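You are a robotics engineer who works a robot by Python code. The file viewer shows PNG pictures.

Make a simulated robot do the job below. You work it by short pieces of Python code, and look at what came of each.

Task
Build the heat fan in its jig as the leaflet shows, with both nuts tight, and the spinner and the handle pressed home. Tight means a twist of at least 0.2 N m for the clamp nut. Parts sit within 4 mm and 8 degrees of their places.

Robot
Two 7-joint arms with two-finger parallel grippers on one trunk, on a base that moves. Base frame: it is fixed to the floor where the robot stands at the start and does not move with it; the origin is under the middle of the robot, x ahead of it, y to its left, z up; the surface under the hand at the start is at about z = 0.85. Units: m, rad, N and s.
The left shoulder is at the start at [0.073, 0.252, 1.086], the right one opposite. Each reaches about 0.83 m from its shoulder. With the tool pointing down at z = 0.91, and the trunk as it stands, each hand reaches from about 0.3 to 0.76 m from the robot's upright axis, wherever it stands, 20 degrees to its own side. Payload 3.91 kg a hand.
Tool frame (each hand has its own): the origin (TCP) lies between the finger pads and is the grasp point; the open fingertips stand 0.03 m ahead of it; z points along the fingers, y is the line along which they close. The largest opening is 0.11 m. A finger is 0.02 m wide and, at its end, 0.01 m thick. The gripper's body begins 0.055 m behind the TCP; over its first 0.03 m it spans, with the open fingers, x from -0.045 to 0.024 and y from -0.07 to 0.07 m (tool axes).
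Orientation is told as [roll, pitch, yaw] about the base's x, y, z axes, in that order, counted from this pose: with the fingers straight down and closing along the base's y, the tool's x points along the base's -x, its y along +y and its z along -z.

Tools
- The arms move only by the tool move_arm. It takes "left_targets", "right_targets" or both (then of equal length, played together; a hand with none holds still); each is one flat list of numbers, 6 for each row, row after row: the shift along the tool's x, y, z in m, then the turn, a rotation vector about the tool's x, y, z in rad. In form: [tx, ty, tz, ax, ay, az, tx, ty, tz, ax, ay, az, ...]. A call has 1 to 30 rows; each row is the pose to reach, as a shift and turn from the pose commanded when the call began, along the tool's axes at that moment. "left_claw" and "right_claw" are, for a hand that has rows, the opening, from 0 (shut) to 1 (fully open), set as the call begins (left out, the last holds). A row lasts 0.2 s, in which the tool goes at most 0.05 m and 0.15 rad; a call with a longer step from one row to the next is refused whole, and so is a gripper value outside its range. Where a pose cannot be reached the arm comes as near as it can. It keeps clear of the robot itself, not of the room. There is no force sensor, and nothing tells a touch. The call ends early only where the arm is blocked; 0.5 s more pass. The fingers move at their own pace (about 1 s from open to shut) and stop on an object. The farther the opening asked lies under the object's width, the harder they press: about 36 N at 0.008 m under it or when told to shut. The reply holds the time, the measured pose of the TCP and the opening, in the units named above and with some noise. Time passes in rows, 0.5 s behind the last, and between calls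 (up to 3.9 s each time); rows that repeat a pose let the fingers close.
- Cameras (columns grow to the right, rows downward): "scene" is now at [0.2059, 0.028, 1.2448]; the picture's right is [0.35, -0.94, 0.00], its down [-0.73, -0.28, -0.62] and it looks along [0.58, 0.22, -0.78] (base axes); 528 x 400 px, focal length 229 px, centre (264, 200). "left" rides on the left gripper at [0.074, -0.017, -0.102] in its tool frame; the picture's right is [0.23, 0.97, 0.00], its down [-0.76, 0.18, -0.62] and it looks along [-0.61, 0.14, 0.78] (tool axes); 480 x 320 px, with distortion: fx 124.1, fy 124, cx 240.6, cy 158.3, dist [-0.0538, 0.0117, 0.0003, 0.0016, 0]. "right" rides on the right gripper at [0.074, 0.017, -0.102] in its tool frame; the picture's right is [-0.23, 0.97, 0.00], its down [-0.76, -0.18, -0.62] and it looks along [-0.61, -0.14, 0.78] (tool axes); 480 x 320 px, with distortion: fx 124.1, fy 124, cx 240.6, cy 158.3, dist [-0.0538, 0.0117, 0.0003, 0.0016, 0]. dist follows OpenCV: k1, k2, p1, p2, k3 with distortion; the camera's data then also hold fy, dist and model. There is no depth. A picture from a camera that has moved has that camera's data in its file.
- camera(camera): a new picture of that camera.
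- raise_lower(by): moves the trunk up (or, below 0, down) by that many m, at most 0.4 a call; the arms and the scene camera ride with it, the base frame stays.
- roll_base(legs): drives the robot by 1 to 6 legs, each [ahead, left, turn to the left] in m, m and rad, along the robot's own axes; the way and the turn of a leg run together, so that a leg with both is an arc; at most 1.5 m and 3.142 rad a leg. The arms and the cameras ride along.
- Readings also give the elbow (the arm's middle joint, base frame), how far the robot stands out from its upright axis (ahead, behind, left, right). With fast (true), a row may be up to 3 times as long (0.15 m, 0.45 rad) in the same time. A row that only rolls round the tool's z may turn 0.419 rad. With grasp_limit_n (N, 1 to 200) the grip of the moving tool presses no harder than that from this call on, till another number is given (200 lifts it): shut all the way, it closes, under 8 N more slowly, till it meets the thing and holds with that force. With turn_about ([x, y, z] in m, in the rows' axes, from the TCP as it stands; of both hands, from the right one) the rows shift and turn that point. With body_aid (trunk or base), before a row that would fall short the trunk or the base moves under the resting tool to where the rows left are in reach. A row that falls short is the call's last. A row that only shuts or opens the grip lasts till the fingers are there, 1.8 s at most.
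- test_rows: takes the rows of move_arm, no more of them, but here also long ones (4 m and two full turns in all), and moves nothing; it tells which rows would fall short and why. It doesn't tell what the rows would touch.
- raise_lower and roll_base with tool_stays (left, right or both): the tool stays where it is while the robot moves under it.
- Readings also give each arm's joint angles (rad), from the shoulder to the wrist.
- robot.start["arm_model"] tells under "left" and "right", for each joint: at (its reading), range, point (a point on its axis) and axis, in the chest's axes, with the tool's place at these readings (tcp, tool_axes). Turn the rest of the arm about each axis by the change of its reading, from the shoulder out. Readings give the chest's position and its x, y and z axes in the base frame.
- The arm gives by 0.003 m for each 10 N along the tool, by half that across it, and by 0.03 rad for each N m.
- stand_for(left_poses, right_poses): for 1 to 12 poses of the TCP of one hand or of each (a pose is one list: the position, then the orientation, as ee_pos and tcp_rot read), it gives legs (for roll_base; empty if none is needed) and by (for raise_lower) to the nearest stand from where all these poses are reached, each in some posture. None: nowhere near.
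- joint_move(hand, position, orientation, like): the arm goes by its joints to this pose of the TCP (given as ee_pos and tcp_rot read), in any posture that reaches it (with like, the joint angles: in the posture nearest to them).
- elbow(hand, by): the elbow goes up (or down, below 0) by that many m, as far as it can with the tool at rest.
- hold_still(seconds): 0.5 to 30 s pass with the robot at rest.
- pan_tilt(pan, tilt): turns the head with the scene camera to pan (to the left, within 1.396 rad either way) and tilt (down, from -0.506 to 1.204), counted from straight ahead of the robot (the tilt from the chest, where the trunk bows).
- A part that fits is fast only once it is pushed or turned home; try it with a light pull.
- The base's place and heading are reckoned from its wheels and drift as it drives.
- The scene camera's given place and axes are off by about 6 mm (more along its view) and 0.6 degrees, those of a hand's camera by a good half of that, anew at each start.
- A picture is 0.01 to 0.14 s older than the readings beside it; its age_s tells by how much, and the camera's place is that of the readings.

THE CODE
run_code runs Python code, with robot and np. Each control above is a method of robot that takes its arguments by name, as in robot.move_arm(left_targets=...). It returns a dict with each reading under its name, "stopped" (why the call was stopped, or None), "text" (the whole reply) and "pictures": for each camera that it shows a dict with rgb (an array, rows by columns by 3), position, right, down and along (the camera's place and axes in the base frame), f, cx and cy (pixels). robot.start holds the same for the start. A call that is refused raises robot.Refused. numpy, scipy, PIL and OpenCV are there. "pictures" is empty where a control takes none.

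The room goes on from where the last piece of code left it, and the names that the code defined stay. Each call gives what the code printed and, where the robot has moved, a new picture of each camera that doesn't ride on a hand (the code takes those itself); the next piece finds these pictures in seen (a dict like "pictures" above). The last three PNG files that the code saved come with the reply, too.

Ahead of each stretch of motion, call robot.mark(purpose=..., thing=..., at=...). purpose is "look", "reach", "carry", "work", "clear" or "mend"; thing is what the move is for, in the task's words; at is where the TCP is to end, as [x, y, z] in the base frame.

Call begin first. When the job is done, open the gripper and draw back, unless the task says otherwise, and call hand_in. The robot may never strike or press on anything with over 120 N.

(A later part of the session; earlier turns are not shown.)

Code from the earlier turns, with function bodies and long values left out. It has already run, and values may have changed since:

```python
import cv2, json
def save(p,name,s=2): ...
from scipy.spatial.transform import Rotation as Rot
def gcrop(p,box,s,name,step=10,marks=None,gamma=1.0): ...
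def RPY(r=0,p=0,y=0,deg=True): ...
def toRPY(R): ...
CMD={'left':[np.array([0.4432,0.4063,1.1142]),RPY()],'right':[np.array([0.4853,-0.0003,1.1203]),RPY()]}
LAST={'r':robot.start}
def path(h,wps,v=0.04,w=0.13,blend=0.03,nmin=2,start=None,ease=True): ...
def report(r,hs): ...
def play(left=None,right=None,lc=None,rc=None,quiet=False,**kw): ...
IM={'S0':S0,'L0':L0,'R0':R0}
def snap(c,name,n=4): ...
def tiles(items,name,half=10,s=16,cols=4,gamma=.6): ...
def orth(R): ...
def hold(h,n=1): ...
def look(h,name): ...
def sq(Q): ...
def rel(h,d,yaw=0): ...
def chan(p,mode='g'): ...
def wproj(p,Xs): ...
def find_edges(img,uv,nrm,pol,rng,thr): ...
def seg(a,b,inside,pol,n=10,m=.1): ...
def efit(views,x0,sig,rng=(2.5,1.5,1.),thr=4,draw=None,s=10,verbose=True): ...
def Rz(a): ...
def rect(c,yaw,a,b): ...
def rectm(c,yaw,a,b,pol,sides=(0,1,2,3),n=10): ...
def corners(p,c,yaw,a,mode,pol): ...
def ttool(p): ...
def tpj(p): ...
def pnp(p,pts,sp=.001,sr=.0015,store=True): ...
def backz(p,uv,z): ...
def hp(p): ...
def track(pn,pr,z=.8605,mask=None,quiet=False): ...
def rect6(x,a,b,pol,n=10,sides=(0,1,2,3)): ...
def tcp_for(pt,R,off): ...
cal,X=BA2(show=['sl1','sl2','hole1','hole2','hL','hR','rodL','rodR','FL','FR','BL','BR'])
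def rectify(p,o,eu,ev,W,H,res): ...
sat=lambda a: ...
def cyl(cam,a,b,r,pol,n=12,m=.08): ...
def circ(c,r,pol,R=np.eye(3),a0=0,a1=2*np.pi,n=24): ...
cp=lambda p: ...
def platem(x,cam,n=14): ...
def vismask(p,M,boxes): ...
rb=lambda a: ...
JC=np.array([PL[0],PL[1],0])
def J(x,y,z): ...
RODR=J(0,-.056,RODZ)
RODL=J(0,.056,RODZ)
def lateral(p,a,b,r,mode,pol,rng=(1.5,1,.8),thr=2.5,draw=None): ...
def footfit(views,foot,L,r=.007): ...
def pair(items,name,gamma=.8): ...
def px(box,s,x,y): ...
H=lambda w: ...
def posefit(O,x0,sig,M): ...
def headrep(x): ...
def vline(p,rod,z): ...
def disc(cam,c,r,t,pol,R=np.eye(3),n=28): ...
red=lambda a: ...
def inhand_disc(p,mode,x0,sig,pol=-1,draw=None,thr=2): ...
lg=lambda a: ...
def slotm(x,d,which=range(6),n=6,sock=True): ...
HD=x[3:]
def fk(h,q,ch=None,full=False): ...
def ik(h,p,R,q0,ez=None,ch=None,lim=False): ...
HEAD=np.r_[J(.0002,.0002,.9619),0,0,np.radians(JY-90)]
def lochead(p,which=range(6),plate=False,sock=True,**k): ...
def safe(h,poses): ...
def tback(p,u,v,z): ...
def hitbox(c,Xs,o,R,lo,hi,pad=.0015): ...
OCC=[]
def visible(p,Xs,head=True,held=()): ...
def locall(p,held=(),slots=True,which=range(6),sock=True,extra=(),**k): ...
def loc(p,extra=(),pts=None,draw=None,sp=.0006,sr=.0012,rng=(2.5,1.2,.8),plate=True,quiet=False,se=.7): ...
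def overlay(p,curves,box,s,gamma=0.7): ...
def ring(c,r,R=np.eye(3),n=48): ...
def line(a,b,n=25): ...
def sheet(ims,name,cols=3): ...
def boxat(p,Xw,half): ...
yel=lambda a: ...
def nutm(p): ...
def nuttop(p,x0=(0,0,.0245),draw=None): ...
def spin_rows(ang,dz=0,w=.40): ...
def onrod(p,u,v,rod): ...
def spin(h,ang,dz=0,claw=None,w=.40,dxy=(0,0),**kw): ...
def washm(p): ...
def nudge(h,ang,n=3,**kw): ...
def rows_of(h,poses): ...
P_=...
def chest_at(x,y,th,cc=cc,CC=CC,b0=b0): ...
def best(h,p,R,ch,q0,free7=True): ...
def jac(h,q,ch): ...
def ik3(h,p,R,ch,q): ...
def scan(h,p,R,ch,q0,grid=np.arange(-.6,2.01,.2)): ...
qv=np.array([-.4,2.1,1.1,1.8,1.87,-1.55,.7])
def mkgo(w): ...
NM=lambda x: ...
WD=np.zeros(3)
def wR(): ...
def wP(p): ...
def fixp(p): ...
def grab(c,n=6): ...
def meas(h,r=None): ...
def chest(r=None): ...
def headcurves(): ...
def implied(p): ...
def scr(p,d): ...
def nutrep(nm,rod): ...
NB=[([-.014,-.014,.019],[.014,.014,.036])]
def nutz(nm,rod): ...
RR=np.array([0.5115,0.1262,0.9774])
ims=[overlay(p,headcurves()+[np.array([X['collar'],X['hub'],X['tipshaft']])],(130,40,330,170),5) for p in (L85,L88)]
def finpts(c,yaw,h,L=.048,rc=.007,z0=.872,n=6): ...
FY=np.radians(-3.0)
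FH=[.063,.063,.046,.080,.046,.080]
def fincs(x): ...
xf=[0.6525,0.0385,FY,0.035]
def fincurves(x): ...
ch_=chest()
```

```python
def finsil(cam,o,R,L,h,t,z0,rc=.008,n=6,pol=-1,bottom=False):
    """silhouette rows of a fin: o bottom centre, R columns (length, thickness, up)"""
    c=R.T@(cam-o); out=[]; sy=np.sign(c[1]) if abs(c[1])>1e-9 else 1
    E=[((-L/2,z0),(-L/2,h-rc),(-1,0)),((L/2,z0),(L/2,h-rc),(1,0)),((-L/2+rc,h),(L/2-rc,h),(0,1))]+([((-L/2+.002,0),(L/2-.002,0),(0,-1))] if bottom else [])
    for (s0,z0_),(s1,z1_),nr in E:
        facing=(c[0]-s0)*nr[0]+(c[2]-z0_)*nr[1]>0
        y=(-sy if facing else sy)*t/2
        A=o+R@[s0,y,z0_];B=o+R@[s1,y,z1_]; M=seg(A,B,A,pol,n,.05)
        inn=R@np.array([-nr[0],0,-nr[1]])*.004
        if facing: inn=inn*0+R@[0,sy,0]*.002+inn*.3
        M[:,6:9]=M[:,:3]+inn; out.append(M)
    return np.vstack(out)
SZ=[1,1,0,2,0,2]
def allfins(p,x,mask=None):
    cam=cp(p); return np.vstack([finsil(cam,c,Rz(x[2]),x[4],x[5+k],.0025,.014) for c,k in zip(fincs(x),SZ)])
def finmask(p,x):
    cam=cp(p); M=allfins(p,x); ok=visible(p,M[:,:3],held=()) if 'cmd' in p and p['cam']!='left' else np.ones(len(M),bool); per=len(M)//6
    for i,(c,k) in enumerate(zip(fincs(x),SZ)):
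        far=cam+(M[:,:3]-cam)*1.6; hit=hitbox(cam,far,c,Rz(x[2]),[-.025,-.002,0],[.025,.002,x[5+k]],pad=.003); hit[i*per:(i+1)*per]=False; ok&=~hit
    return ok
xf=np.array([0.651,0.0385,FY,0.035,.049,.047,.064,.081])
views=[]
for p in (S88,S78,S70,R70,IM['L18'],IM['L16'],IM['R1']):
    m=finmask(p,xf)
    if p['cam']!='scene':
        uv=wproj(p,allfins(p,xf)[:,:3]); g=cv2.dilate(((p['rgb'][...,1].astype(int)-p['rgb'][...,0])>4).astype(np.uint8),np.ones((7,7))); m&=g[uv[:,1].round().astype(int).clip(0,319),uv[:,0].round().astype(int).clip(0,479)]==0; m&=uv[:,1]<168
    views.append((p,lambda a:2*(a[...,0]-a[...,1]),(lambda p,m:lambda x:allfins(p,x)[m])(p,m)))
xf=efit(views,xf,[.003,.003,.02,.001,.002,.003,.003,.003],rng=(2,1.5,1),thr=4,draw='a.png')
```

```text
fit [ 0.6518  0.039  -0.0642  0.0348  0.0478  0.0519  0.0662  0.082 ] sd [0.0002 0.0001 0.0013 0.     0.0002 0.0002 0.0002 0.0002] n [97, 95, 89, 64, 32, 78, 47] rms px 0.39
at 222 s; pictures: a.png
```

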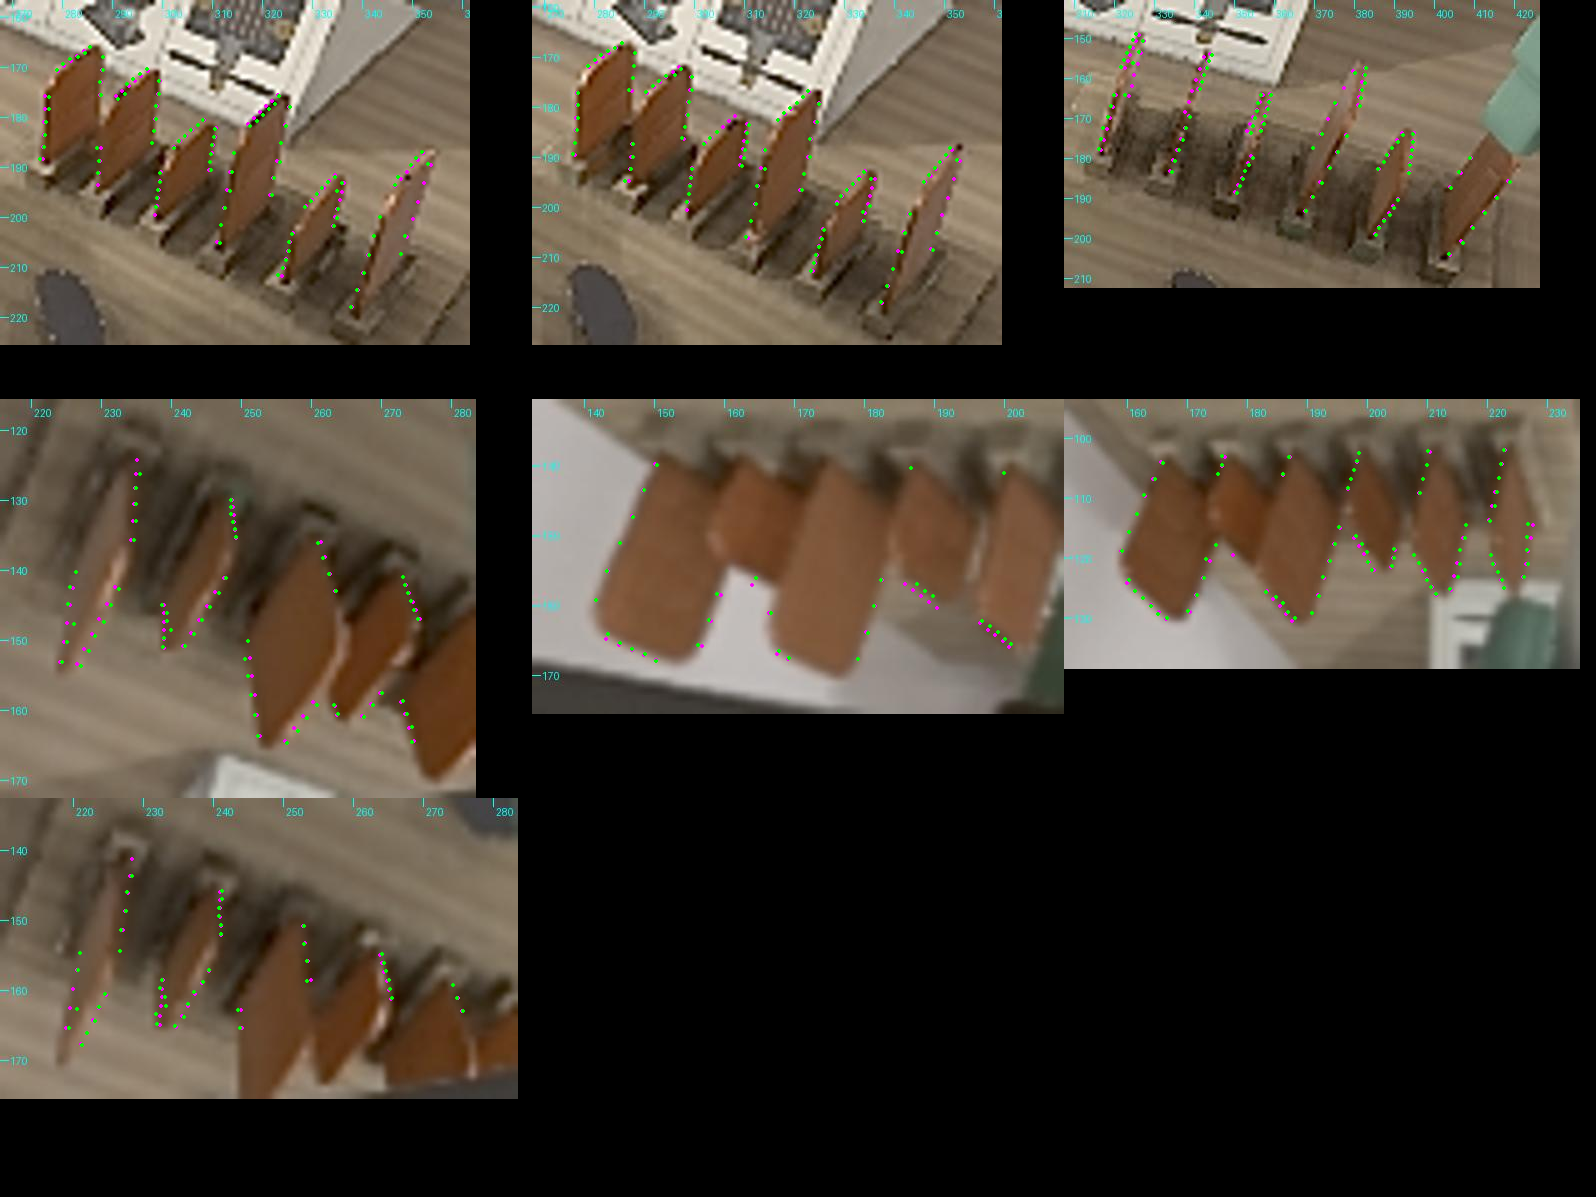

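```python
def basepose(r=None):
    x,y,t=(r or LAST['r'])['robot x, y, heading']; return wP([x,y,0]),wR()@Rz(t)
def ride(legs):
    b0_,R0b=basepose(); r=robot.roll_base(legs=legs); LAST['r']=r; b1,R1b=basepose(); dR=R1b@R0b.T
    for h in CMD: CMD[h]=[dR@(CMD[h][0]-b0_)+b1,dR@CMD[h][1]]
    report(r,list(CMD)); print([l for l in r['text'].split('\n') if 'short' in l or 'bump' in l]); return r
def setWD(d):
    old=[(wR().T@(CMD[h][0]-JC-[WD[0],WD[1],0])+JC,wR().T@CMD[h][1]) for h in CMD]; WD[:]=WD+d
    for h,(p,R) in zip(CMD,old): CMD[h]=[wP(p),wR()@R]
c=CMD['left'][0].copy()
robot.mark(purpose='clear',thing='clamp nut',at=list(c+[0,0,0.035]))
play(left=hold('left'),lc=0.036,quiet=True)
play(left=path('left',[(c+[0,0,0.035],None)],v=.02))
snap('scene','S89')
robot.mark(purpose='reach',thing='fin',at=[0.647,-0.0305,0.93])
ride([[-0.005,-0.085,float(np.radians(-3.9))]])
look('left','L90'); snap('scene','S90'); save(L90,'a.png',2)
```

```text
left pos [0.513  0.1244 1.0396] err mm [ 1.4 -1.5  0. ] rot err [-0.003 -0.003  0.004] open 0.0361 q [-0.255, 1.808, 1.127, 1.876, 1.831, -1.813, -2.745]
t 224.2 stopped None chest [0.0701, -0.2472, 1.0925] base [0.0124, -0.238, -0.177]
left pos [0.5147 0.0075 1.0389] err mm [ 1.9  2.6 -0.7] rot err [-0.001 -0.005  0.005] open 0.0361 q [-0.255, 1.808, 1.127, 1.876, 1.831, -1.813, -2.745]
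right pos [ 0.4707 -0.5836  1.0399] err mm [ 1.4  3.  -1.1] rot err [ 0.002 -0.     0.   ] open 0.1101 q [2.381, 0.527, -1.508, 1.59, -1.33, 1.761, -2.66]
t 225.9 stopped None chest [0.0462, -0.3343, 1.0934] base [-0.0108, -0.3227, -0.248]
[]
L90 tool [0.5139 0.0078 1.04  ] [ -0.03   0.23 157.99] cmd-err mm [1.1 2.9 0.4] rot [-0.0011 -0.0039  0.0058]
at 226 s; pictures: scene, a.png
```

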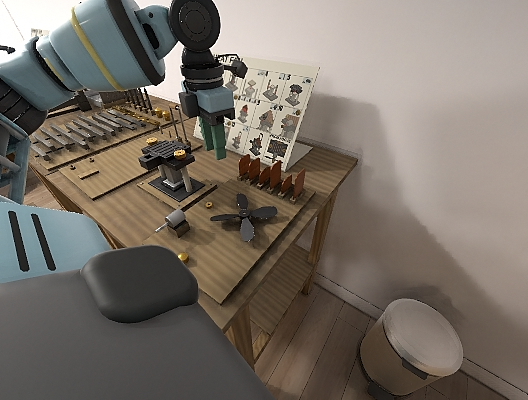

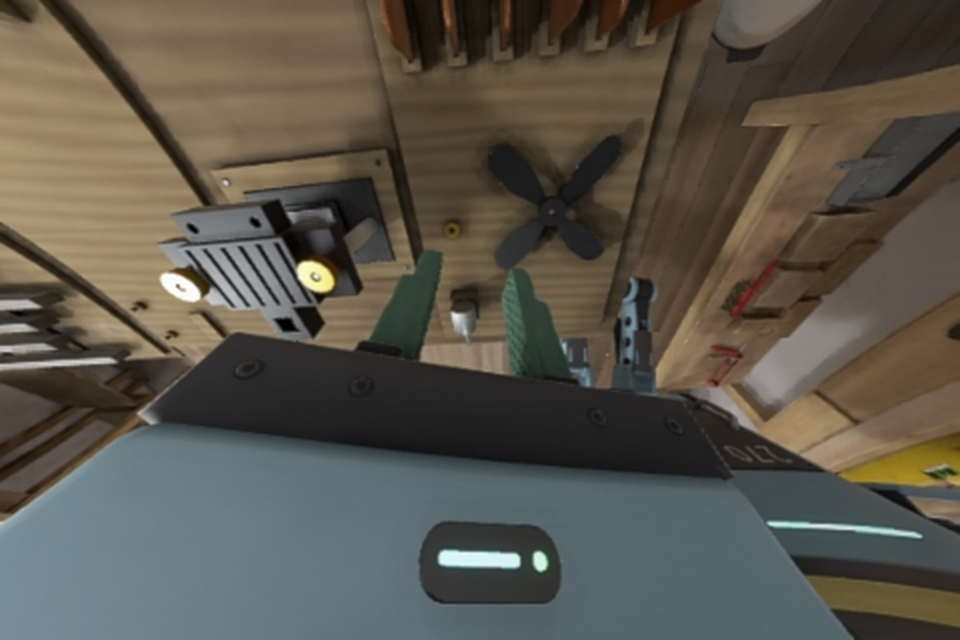

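```python
locall(S89,sp=.0006); locall(S90,sp=.004,sr=.004,rng=(2.5,1.5,1,.8)); print(implied(S90))
locall(L90,sp=.004,sr=.003,rng=(3,2,1,.8)); print(implied(L90))
ks=('FL','FR','BL','BR','collar','hub')
tiles([(p,*wproj(p,X[k])[0],k) for p in (S89,S90,L90) for k in ks],'a.png',half=7,s=16,cols=6)
sheet([overlay(L90,headcurves(),(70,60,220,180),6),overlay(L90,fincurves(xf),(180,0,360,50),5)],'b.png',1)
```

```text
S89 shift [-0.   0.1  0.1] [ 0.0002 -0.0001  0.0001] n [66, 88] med px 0.15 
S90 shift [-0.6  0.7  0.4] [ 0.0004 -0.0002  0.    ] n [66, 91] med px 0.18 
(array([-0.0006,  0.0008,  0.0006]), array([ 0.0004, -0.0002,  0.    ]))
L90 shift [-3.   0.9 -0.4] [-0.0009 -0.0001  0.0013] n [58, 84] med px 0.08 
  true tool [0.5109 0.0084 1.0395] [  0.02   0.26 158.07] minus cmd [-1.9  3.6 -0.1]
(array([-0.0032,  0.0006, -0.0006]), array([-0.0009, -0.0001,  0.0013]))
at 226 s; pictures: a.png, b.png
```

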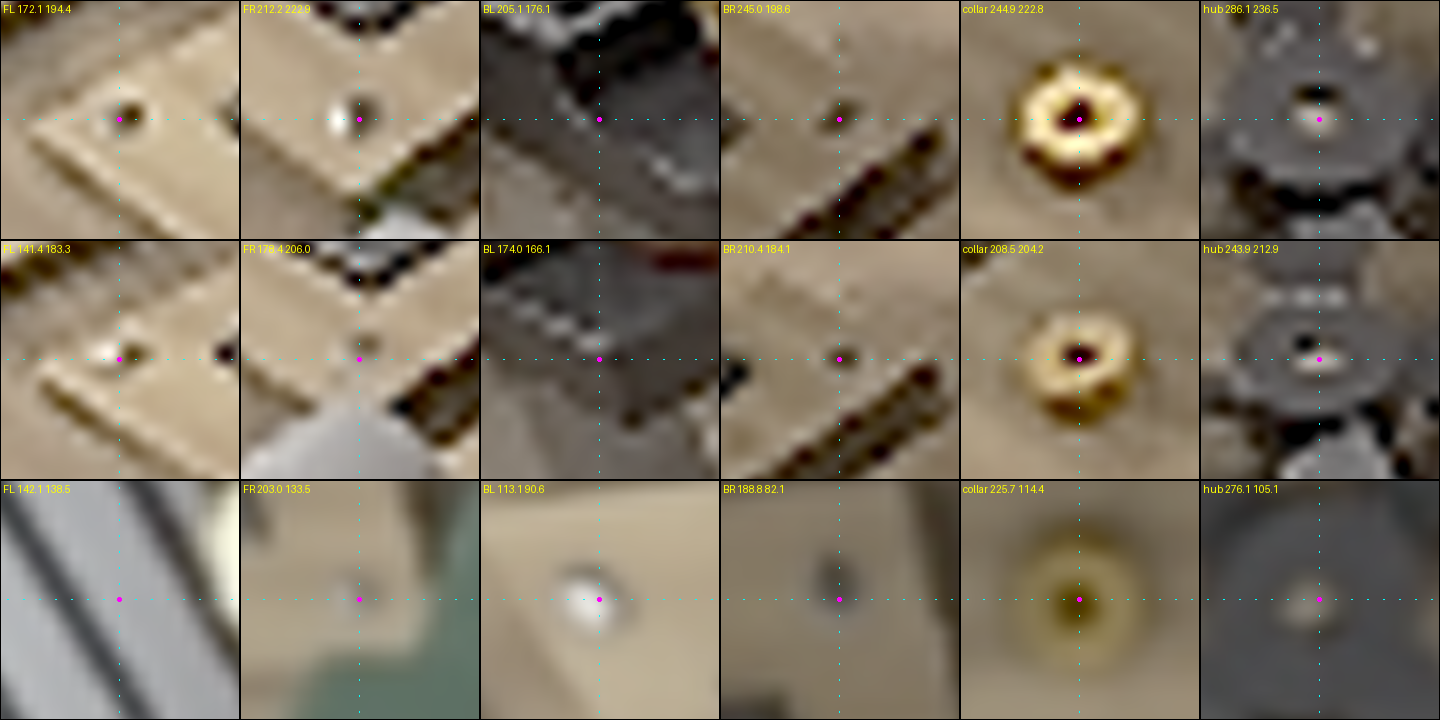

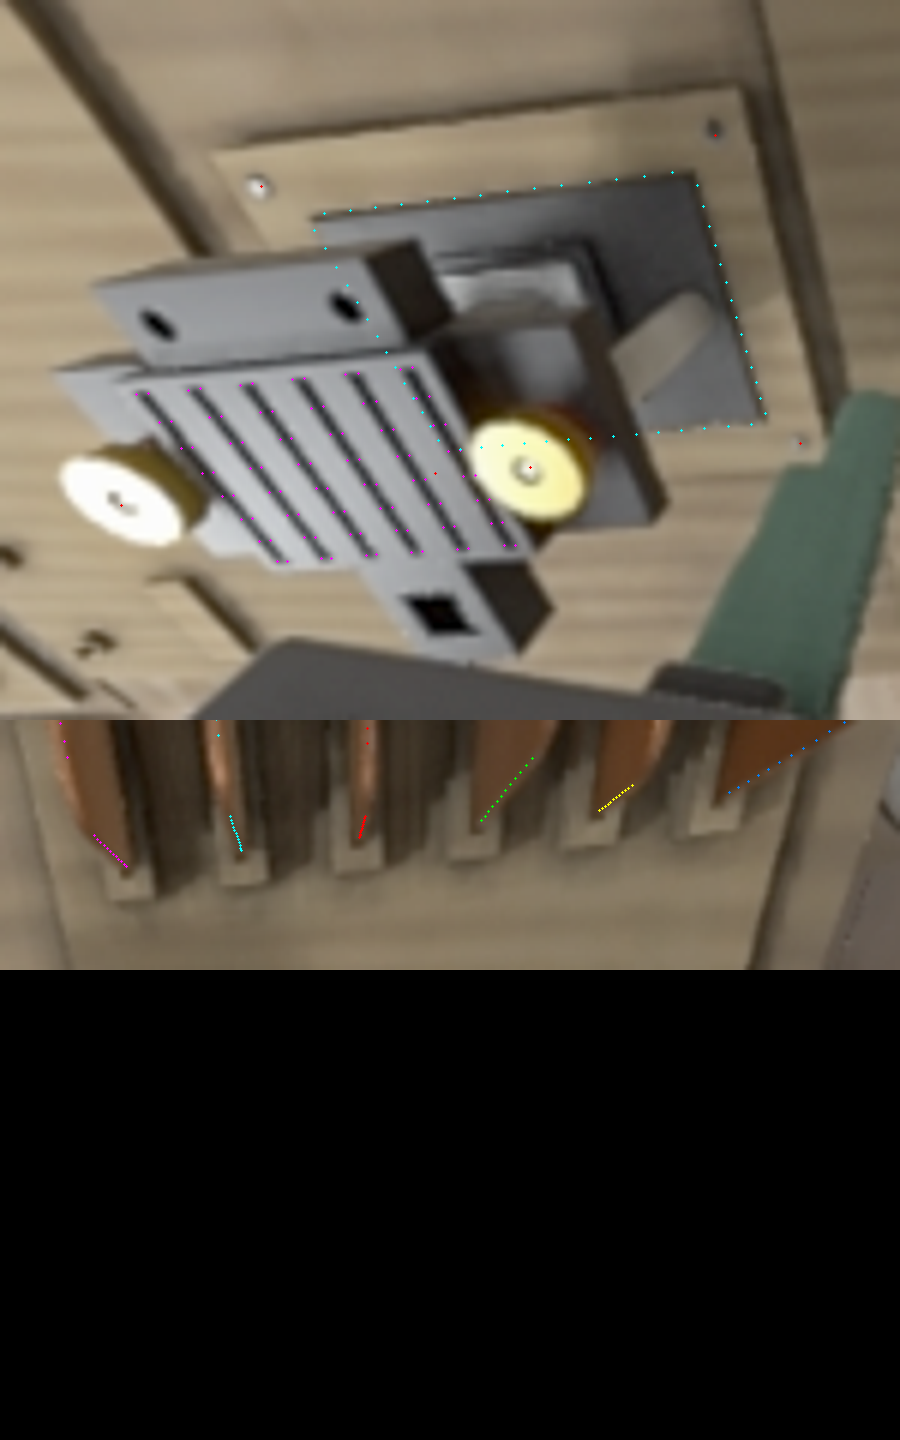

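```python
setWD([-0.0006,0.0007,0])
CMD['left'][0]=ttool(L90)[0]+[0.0003,0.0005,0.0003]; CMD['right'][0]=meas('right')[0]
FC=fincs(xf); FT=[0.86+xf[5+k] for k in SZ]; FYD=np.degrees(xf[2]); Rf=RPY(0,0,FYD); print(FC,FT,FYD)
y0=np.degrees(toRPY(CMD['left'][1])[2])-360; c=CMD['left'][0].copy()
g=np.r_[FC[2][:2],FT[2]+0.018]
go=path('left',[((0.58,-0.012,1.03),RPY(0,0,-100)),(np.r_[g[:2],1.0],RPY(0,0,FYD-4)),(g+[0,0,.016],Rf)],v=.028,w=.28,blend=.025)
print(len(go)); safe('left',go)
play(left=go,lc=0.018,fast=True)
look('left','L91'); snap('scene','S91'); save(L91,'a.png',2)
```

```text
[array([0.6518, 0.039 , 0.86  ]), array([0.6496, 0.0043, 0.86  ]), array([ 0.6473, -0.0304,  0.86  ]), array([ 0.6451, -0.0652,  0.86  ]), array([ 0.6429, -0.0999,  0.86  ]), array([ 0.6406, -0.1347,  0.86  ])] [np.float64(0.9262278958458378), np.float64(0.9262278958458378), np.float64(0.9119177452922802), np.float64(0.941993728139491), np.float64(0.9119177452922802), np.float64(0.941993728139491)] -3.6782947795201477
16
left pos [ 0.649  -0.0314  0.9443] err mm [ 1.7 -1.  -1.6] rot err [-0.    -0.002  0.008] open 0.0183 q [-0.48, 2.217, 0.857, 1.386, 1.941, -1.386, 0.501]
t 229.6 stopped None chest [0.0464, -0.3341, 1.0929] base [-0.0109, -0.3229, -0.248]
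L91 tool [ 0.6499 -0.0312  0.9454] [-0.17  0.07 -3.12] cmd-err mm [ 2.5 -0.8 -0.6] rot [-0.0029  0.0013  0.0097]
at 230 s; pictures: scene, a.png
```

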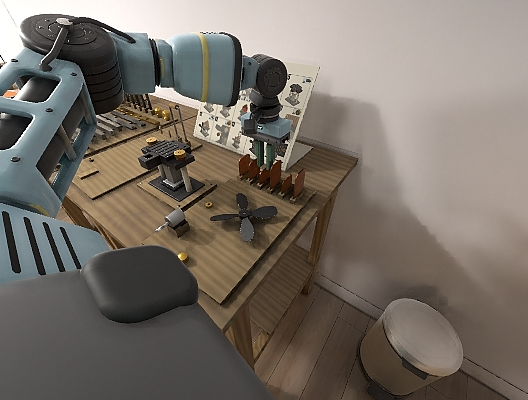

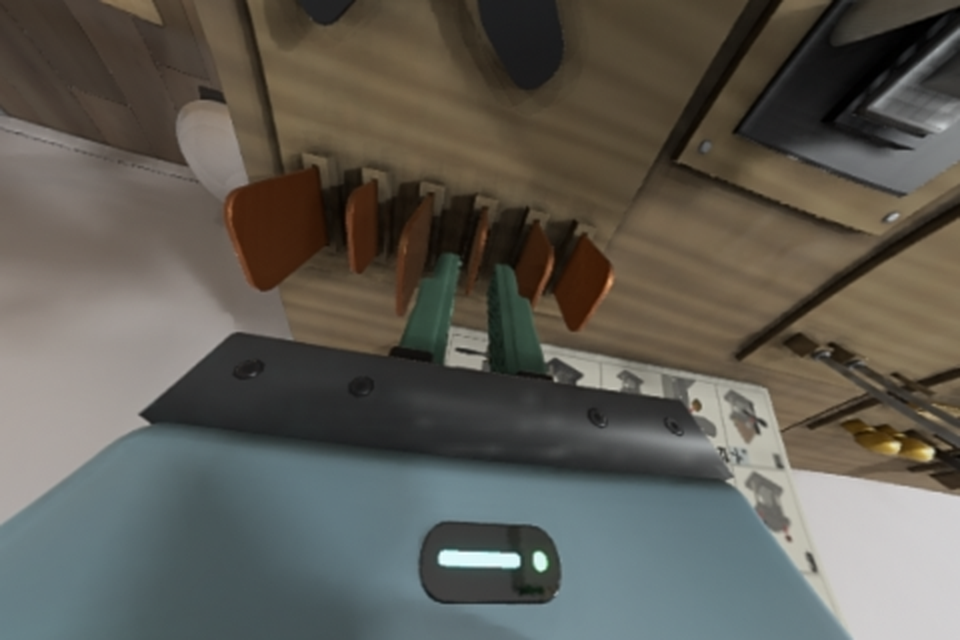

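```python
locall(L91,slots=False,sp=.0012,pts={'BR':(352.6,73.3),'BL':(445.8,108.3)})
rg2=lambda a:2*(a[...,0]-a[...,1])
def greenmask(p,uv,k=7):
    g=cv2.dilate(((p['rgb'][...,1].astype(int)-p['rgb'][...,0])>4).astype(np.uint8),np.ones((k,k)))
    return (g[uv[:,1].round().astype(int).clip(0,319),uv[:,0].round().astype(int).clip(0,479)]==0)&(uv[:,1]<168)
m=finmask(L91,xf)&greenmask(L91,wproj(L91,allfins(L91,xf)[:,:3]))
v91=(L91,rg2,lambda x:allfins(L91,x)[m])
xf1=efit([v91],xf,[.003,.003,.02,.001,.002,.003,.003,.003],rng=(2,1.5,1),thr=4,draw='a.png')
xf2=efit([v91]+views,xf,[.003,.003,.02,.001,.002,.003,.003,.003],rng=(2,1.5,1),thr=4)
a,b=ttool(L91); print([np.round(b.T@(np.r_[fincs(x)[2][:2],.86+x[5]]-a)*1e3,1) for x in (xf,xf1,xf2)])
```

```text
L91 shift [-1.5  1.8 -2.1] [-0.001   0.0002 -0.0018] n [37] med px 0.19 [[0.4, -0.5], [-0.2, 0.1]]
  true tool [ 0.6483 -0.0297  0.9432] [-0.23  0.08 -3.23] minus cmd [ 1.   0.8 -2.7]
fit [ 0.6504  0.0388 -0.0673  0.0343  0.0477  0.0525  0.0671  0.0826] sd [0.0009 0.0009 0.0011 0.0004 0.0006 0.0015 0.0013 0.0011] n [93] rms px 0.33
fit [ 0.6517  0.0397 -0.0656  0.0349  0.0485  0.0507  0.0659  0.081 ] sd [0.0001 0.0001 0.0008 0.     0.0001 0.0002 0.0002 0.0001] n [92, 99, 95, 89, 64, 34, 79, 47] rms px 0.43
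[array([ 0.9, -0.7, 31.3]), array([ 2.5, -0.1, 30.7]), array([ 1.1, -0.3, 32.5])]
at 230 s; pictures: a.png
```

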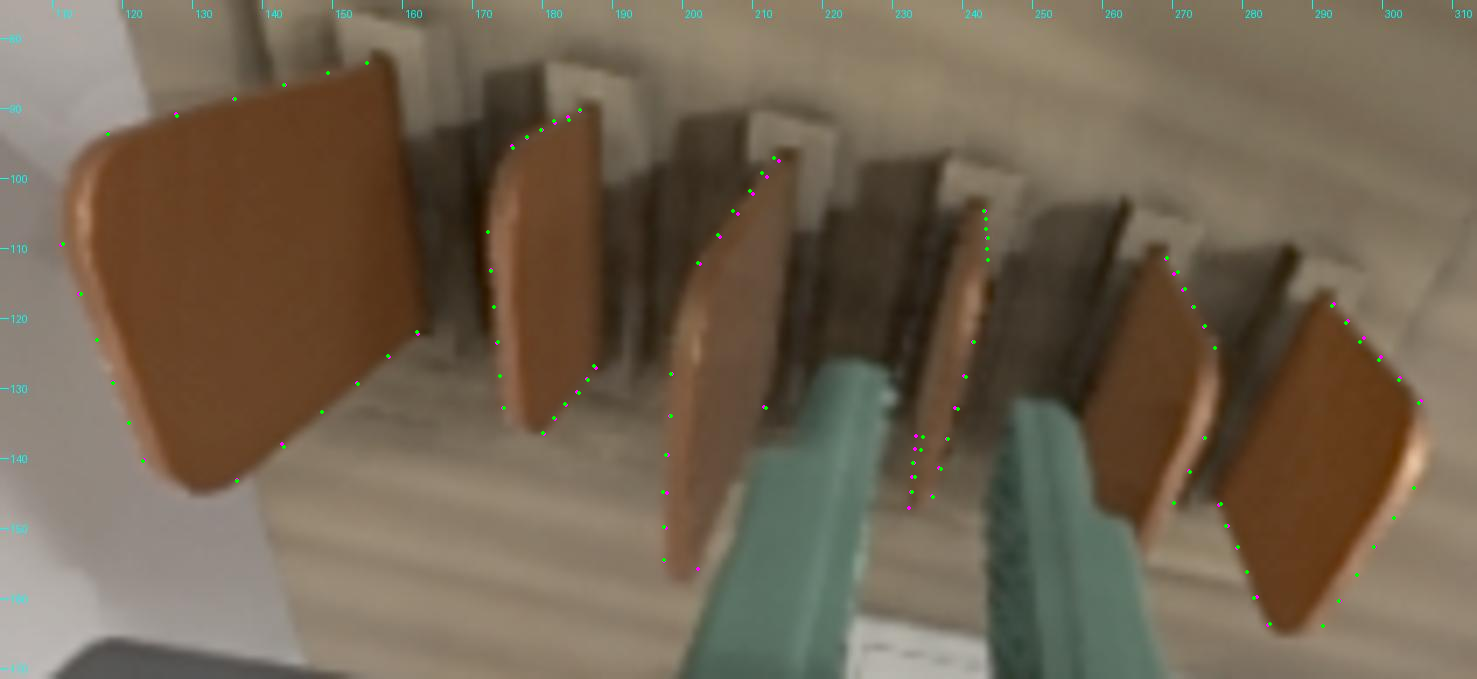

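```python
xf=xf2.copy(); FC=fincs(xf); FT=[0.86+xf[5+k] for k in SZ]; FYD=np.degrees(xf[2]); FL_=0.0485
INST=[True]*6
def finmask(p,x):
    cam=cp(p); M=allfins(p,x); ok=np.repeat(INST,len(M)//6); per=len(M)//6
    if p['cam']=='scene': ok=ok&visible(p,M[:,:3],held=())
    for i,(c,k) in enumerate(zip(fincs(x),SZ)):
        if not INST[i]: continue
        far=cam+(M[:,:3]-cam)*1.6; hit=hitbox(cam,far,c,Rz(x[2]),[-.025,-.002,0],[.025,.002,x[5+k]],pad=.003); hit[i*per:(i+1)*per]=False; ok=ok&~hit
    return ok
def locfin(p,i,**k):
    M=allfins(p,xf); m=finmask(p,xf)&greenmask(p,wproj(p,M[:,:3]))
    k.setdefault('sp',.001); locall(p,slots=False,extra=[(rg2,M[m])],rng=(2.5,1.5,.8),**k)
    a,b=ttool(p); d=b.T@(np.r_[FC[i][:2],FT[i]]-a); print('fin top in tool mm',np.round(d*1e3,1),'yaw diff %.2f'%(FYD-np.degrees(toRPY(b)[2]))); return d
d=locfin(L91,2)
a,b=ttool(L91); tgt=CMD['left'][0]+b@(d-[0,-.00035,.018])
play(left=path('left',[(tgt,RPY(0,0,FYD-.2))],v=.006))
look('left','L92'); d=locfin(L92,2)
```

```text
L91 shift [-1.1  1.3 -1.9] [ 0.      0.     -0.0008] n [37, 93] med px 0.20 
  true tool [ 0.6488 -0.03    0.9435] [-0.17  0.07 -3.17] minus cmd [ 1.4  0.4 -2.4]
fin top in tool mm [ 1.6  0.  32.8] yaw diff -0.59
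left pos [ 0.6486 -0.0318  0.9302] err mm [ 2.8 -1.8 -0.9] rot err [-0.002 -0.002  0.003] open 0.0183 q [-0.499, 2.211, 0.848, 1.401, 1.93, -1.354, 0.497]
t 230.8 stopped None chest [0.0464, -0.3342, 1.0929] base [-0.0108, -0.3229, -0.248]
L92 tool [ 0.6476 -0.0305  0.9317] [-0.13 -0.1  -3.82] cmd-err mm [ 1.8 -0.5  0.6] rot [-0.0024 -0.0016  0.0024]
L92 shift [-0.2  0.3 -2.2] [0.0002 0.0002 0.0005] n [34, 92] med px 0.24 
  true tool [ 0.6474 -0.0301  0.9295] [-0.12 -0.09 -3.79] minus cmd [ 1.6 -0.1 -1.6]
fin top in tool mm [ 0.3  0.1 18.8] yaw diff 0.03
at 231 s; pictures: scene
```

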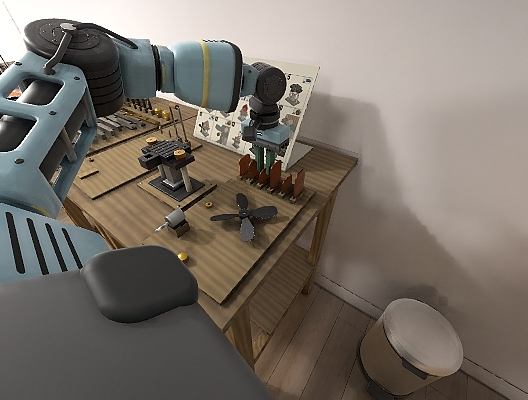

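```python
def slotc(i): return HEAD[:3]+Rz(HEAD[5])@[(i-2.5)*HD[0],0,HD[3]]
Rs_=RPY(0,0,np.degrees(HEAD[5])+90)
play(left=hold('left'),lc=0,grasp_limit_n=25)
look('left','L93'); d=locfin(L93,2)
c=CMD['left'][0].copy(); s0=slotc(0)
robot.mark(purpose='carry',thing='fin',at=[float(s0[0]),float(s0[1]),1.032])
play(left=path('left',[(c+[0,0,0.02],None)],v=.01,ease=False))
INST[2]=False
look('left','L94'); pair([(L92,(215,95,265,170),8),(L93,(215,95,265,170),8),(L94,(215,95,265,170),8)],'a.png',gamma=.6)
```

```text
left pos [ 0.6485 -0.0316  0.9301] err mm [ 2.7 -1.6 -1. ] rot err [-0.001 -0.002  0.003] open 0.0024 q [-0.499, 2.211, 0.848, 1.401, 1.93, -1.354, 0.497]
t 231.6 stopped None chest [0.0463, -0.3341, 1.0929] base [-0.0109, -0.3229, -0.248]
L93 tool [ 0.6475 -0.0303  0.9316] [-0.11 -0.1  -3.82] cmd-err mm [ 1.7 -0.2  0.5] rot [-0.0021 -0.0015  0.0024]
L93 shift [-0.3  0.4 -2.3] [0.0001 0.0002 0.0007] n [34, 84] med px 0.21 
  true tool [ 0.6472 -0.0298  0.9293] [-0.11 -0.09 -3.78] minus cmd [ 1.4  0.3 -1.8]
fin top in tool mm [ 0.1 -0.2 18.6] yaw diff 0.02
left pos [ 0.6492 -0.03    0.9506] err mm [ 3.4  0.  -0.5] rot err [-0.001 -0.002  0.003] open 0.0022 q [-0.468, 2.217, 0.853, 1.384, 1.944, -1.395, 0.487]
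t 232.7 stopped None chest [0.0463, -0.3342, 1.0929] base [-0.0109, -0.3229, -0.248]
L94 tool [ 0.6492 -0.0293  0.9508] [-0.19 -0.16 -3.75] cmd-err mm [ 3.4  0.7 -0.4] rot [-0.0035 -0.0026  0.0037]
at 233 s; pictures: scene, a.png
```

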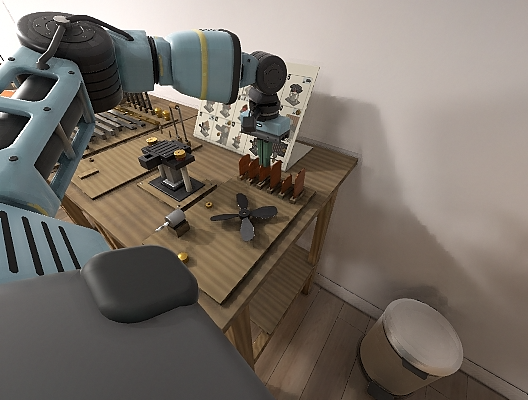

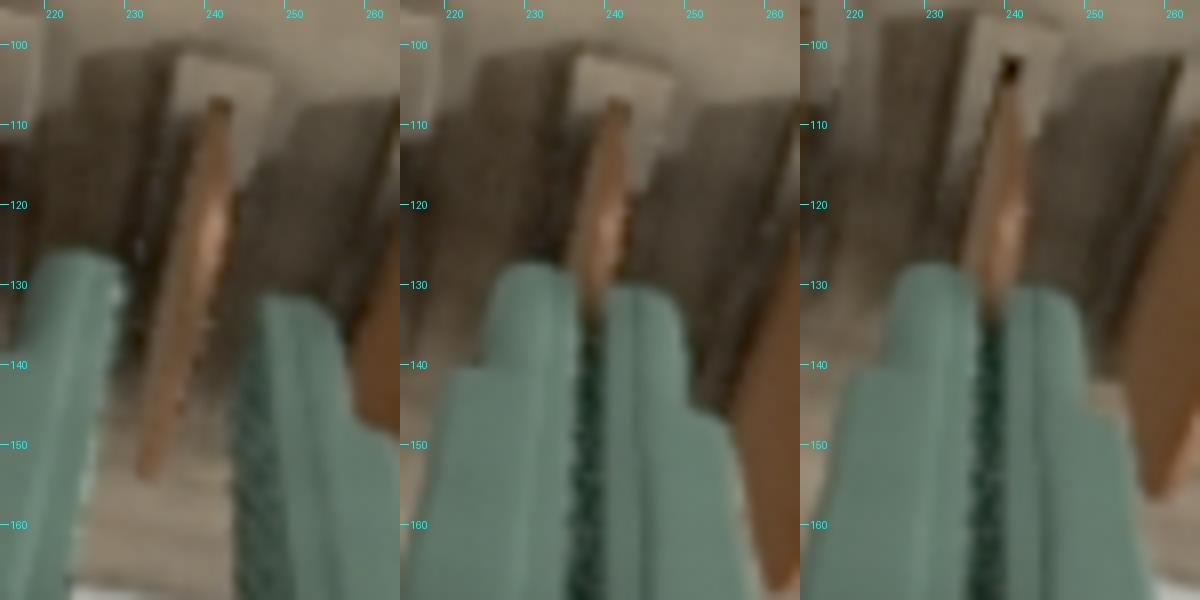

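```python
CMD['left'][0]=CMD['left'][0]+[0.0018,0,-0.0012]
FIN={'x':0.0001,'top':0.0186,'h':0.051}
def finhov(i,gap): return slotc(i)+[0,0,gap+FIN['top']+FIN['h']]-Rs_@[FIN['x'],0,0]
c=CMD['left'][0].copy(); hv=finhov(0,.006)
carry=path('left',[(np.r_[c[:2],1.025],None),((0.60,0.09,1.068),None),(hv+[0.003,-0.004,0.02],Rs_),(hv,Rs_)],v=.035,blend=.025)
play(left=safe('left',carry))
look('left','L95'); snap('scene','S95'); save(L95,'a.png',2); gcrop(L95,(190,70,290,170),10,'b.png',gamma=.55); gcrop(S95,(130,110,200,180),12,'c.png',gamma=.7)
```

```text
left pos [0.5184 0.2157 1.0472] err mm [-0.5 -1.2 -1. ] rot err [ 0.002 -0.001  0.005] open 0.0022 q [0.157, 1.618, 0.815, 1.433, 1.553, -2.002, 0.056]
t 235.8 stopped None chest [0.0466, -0.3338, 1.0928] base [-0.0109, -0.3229, -0.248]
L95 tool [0.5188 0.2169 1.0479] [ 0.05 -0.18 -4.36] cmd-err mm [-0.1  0.  -0.3] rot [ 0.0006 -0.0033  0.0029]
at 236 s; pictures: scene, a.png, b.png, c.png
```

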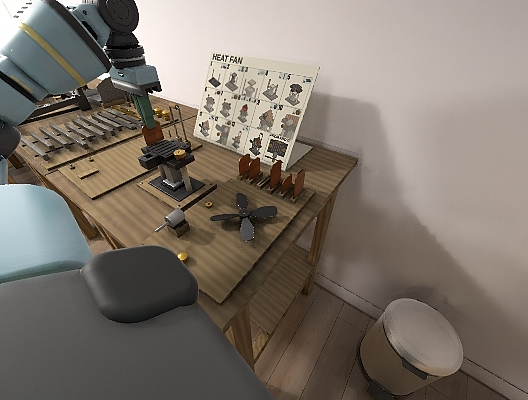

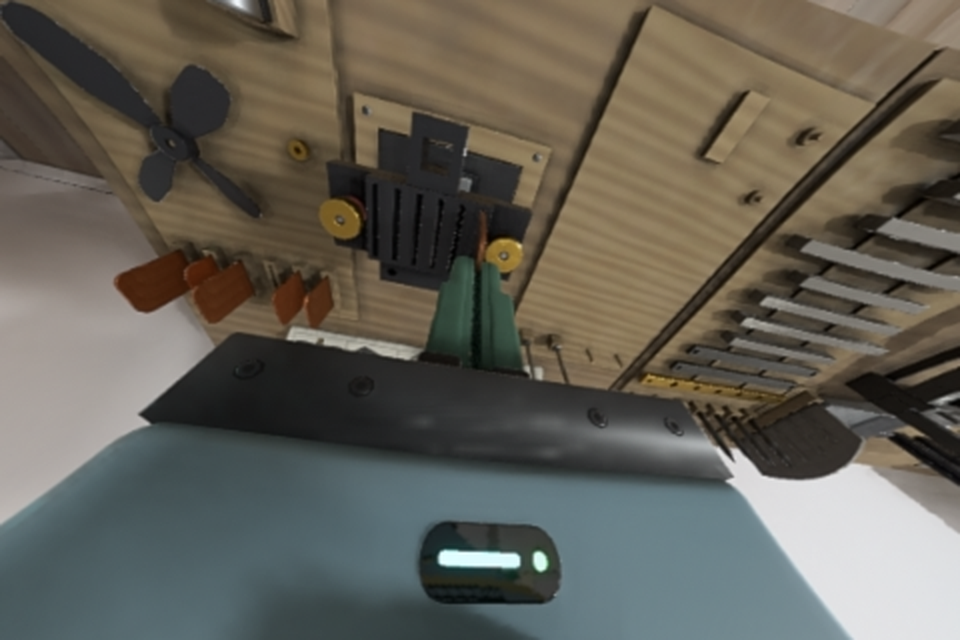

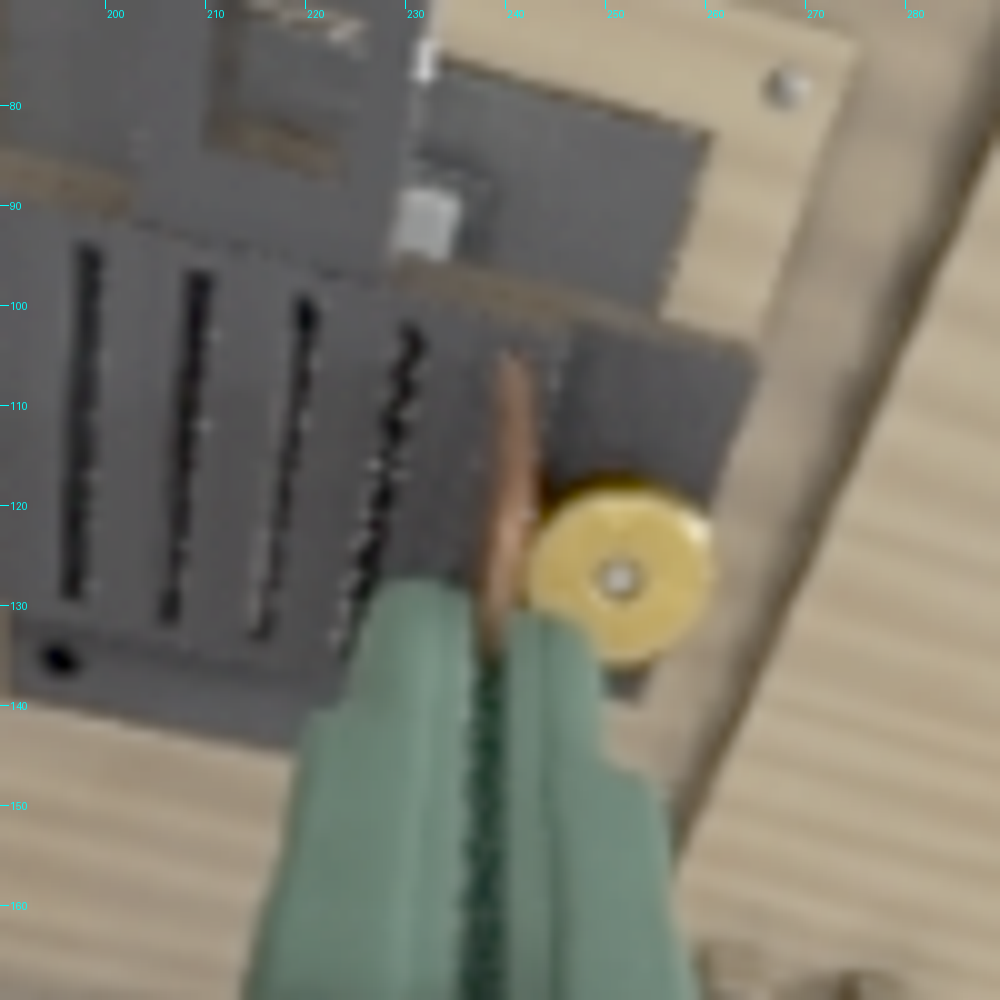

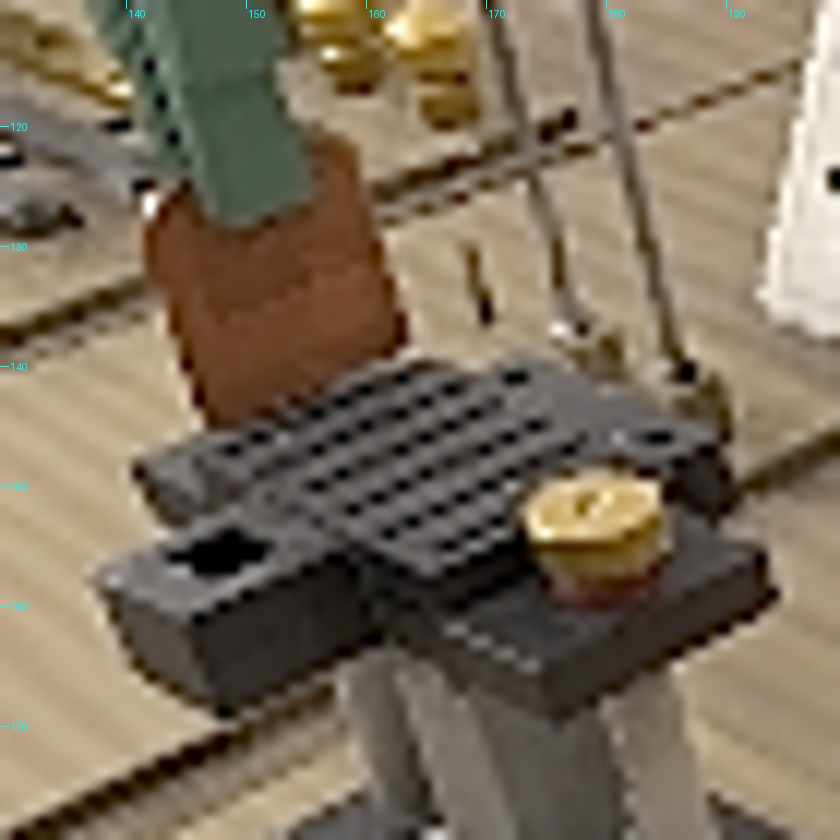

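```python
FTH=.0026
def finbox(): return [([-.026+FIN['x'],-.002,FIN['top']],[.026+FIN['x'],.002,FIN['top']+FIN['h']])]
TF=np.array([[-1,0,0],[0,1,0],[0,0,-1.]])   # fin axes (length, thickness, up) in the tool frame
def heldfin(pl,ps,i,draw=None,sig=(.0007,.0003,.0007,.006,.01,.003)):
    a,b=ttool(pl); o0=a+b@[FIN['x'],-.00035,FIN['top']+FIN['h']]; R0=b@TF
    def pose(x): return o0+R0@x[:3],R0@Rot.from_rotvec(x[3:6]).as_matrix()
    def mk(p):
        cam=cp(p); M0=finsil(cam,o0,R0,FL_,FIN['h'],FTH,.002,n=10,bottom=True)
        if p['cam']=='scene': m=visible(p,M0[:,:3],head=True,held=())
        else: m=greenmask(p,wproj(p,M0[:,:3]),5); m[10:20]=False
        uv=wproj(p,M0[:,:3]); t=wproj(p,M0[:,6:9]); far=cam+(M0[:,:3]-cam)*1.5
        for o_,R_,lo,hi in OCC[2:]: m&=~hitbox(cam,far,o_,R_,lo,hi,pad=.002)
        return (p,rg2,lambda x:finsil(cam,*pose(x),FL_,FIN['h'],FTH,.002,n=10,bottom=True)[m])
    x=efit([mk(p) for p in (pl,ps) if p is not None],np.zeros(6),sig,rng=(1.5,1,.8),thr=4,draw=draw,verbose=False)
    o,R=pose(x); Rj_=Rz(HEAD[5]+np.pi/2); s=slotc(i)
    f=lambda o,R:[np.round(Rj_.T@(o+R@[k*FL_/2,0,0]-(s+Rj_@[k*FL_/2,0,0]))*1e3,1) for k in (-1,1)]
    print('by hand pose: front/back end off slot',*f(o0,R0)); print('by fin edges:',*f(o,R),'fit',np.round(x[:3]*1e3,1),np.round(x[3:],3)); return Rj_.T@(o-s),Rj_.T@(o0-s)
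OCC[:]=[(RODR*[1,1,0],np.eye(3),[-.013,-.013,.966],[.013,.013,.98]),(RODL*[1,1,0],np.eye(3),[-.013,-.013,.966],[.013,.013,.98])]
locall(L95,held=finbox(),sp=.001,sock=False); locall(S95,held=finbox())
heldfin(L95,S95,0,draw='a.png')
```

```text
L95 shift [-1.1  0.1 -0.8] [-0.0002  0.0005  0.0002] n [29, 63] med px 0.22 
  true tool [0.5177 0.217  1.047 ] [ 0.03 -0.16 -4.35] minus cmd [-1.3  0.1 -1.1]
S95 shift [-0.1  0.2  0.1] [ 0.0005 -0.0001  0.0003] n [66, 88] med px 0.20 
by hand pose: front/back end off slot [-1.1 -0.4  4.8] [-1.1 -0.2  4.9]
by fin edges: [-0.   0.1  4.4] [-0.   0.2  5.2] fit [ 1.1  0.5 -0.1] [-0.001 -0.012  0.001]
at 236 s; pictures: a.png
```

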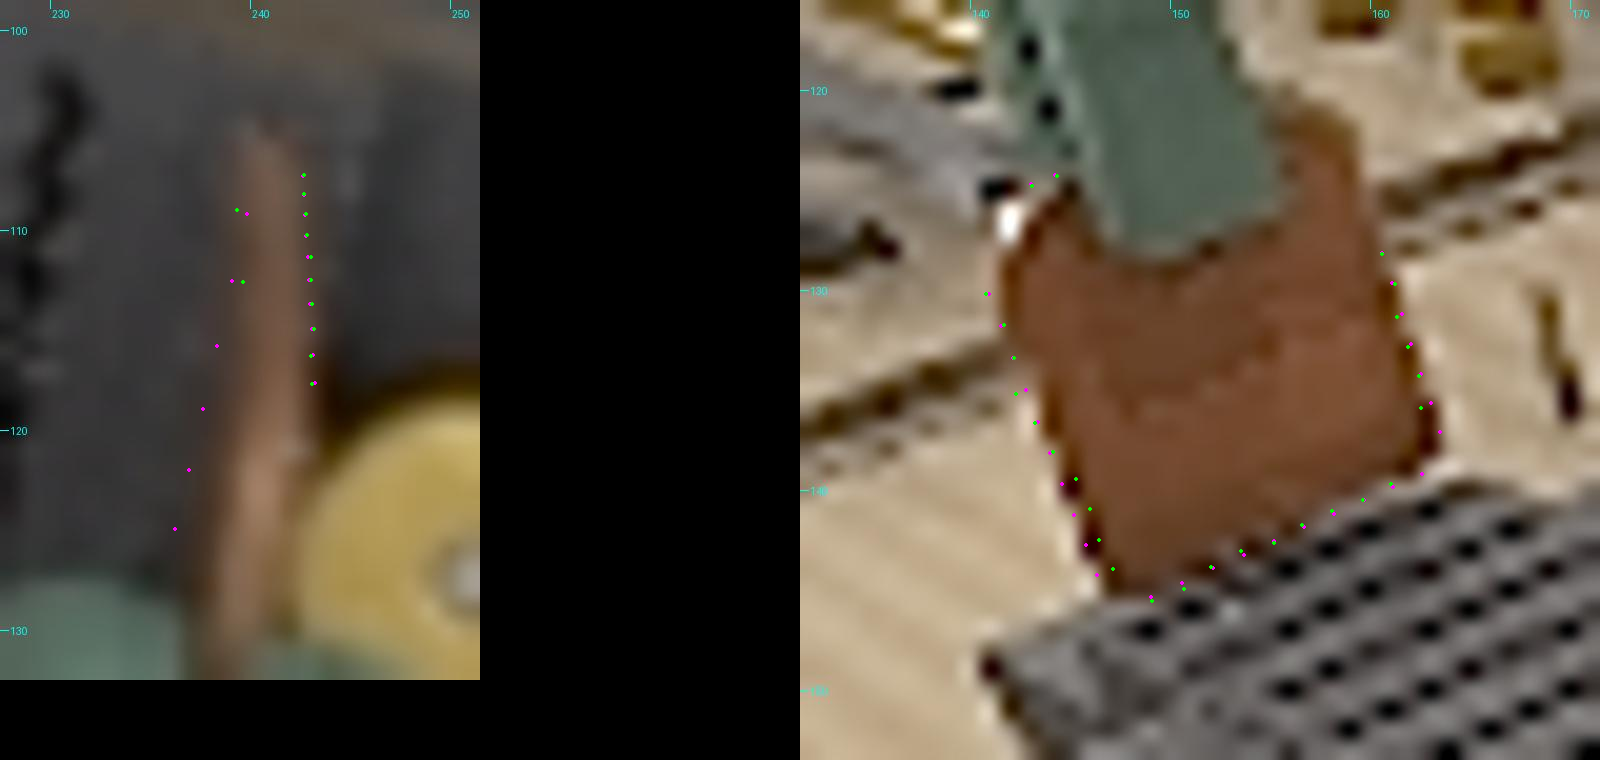

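```python
def finchk(nm,i,draw=None):
    pl=look('left','L'+nm); ps=snap('scene','S'+nm); locall(pl,held=finbox(),sp=.001,sock=False); locall(ps,held=finbox(),quiet=True); return heldfin(pl,ps,i,draw=draw)
play(left=path('left',[(CMD['left'][0]+[0.0003,0,-0.008],None)],v=.003))
finchk('96',0); pair([(L96,(215,90,265,140),12),(S96,(135,115,185,165),12)],'a.png',gamma=.55)
```

```text
left pos [0.5176 0.2169 1.0431] err mm [-1.6  0.   2.9] rot err [ 0.003 -0.001  0.005] open 0.0022 q [0.154, 1.611, 0.81, 1.44, 1.548, -1.993, 0.056]
t 236.8 stopped None chest [0.0463, -0.334, 1.0928] base [-0.0109, -0.3229, -0.248]
L96 tool [0.5183 0.2161 1.0429] [ 0.16 -0.03 -4.29] cmd-err mm [-0.9 -0.8  2.7] rot [ 0.0028 -0.0007  0.004 ]
L96 shift [-0.4  1.1 -0.8] [-0.0002 -0.      0.0001] n [29, 63] med px 0.18 
  true tool [0.5179 0.2172 1.0421] [ 0.15 -0.03 -4.28] minus cmd [-1.3  0.3  1.9]
by hand pose: front/back end off slot [-1.  -0.  -0.1] [-1.   0.2 -0.1]
by fin edges: [-1.   0.2  0.4] [-1.   0.4  0.5] fit [-0.   0.2  0.6] [ 0.002 -0.003  0.   ]
at 237 s; pictures: scene, a.png
```

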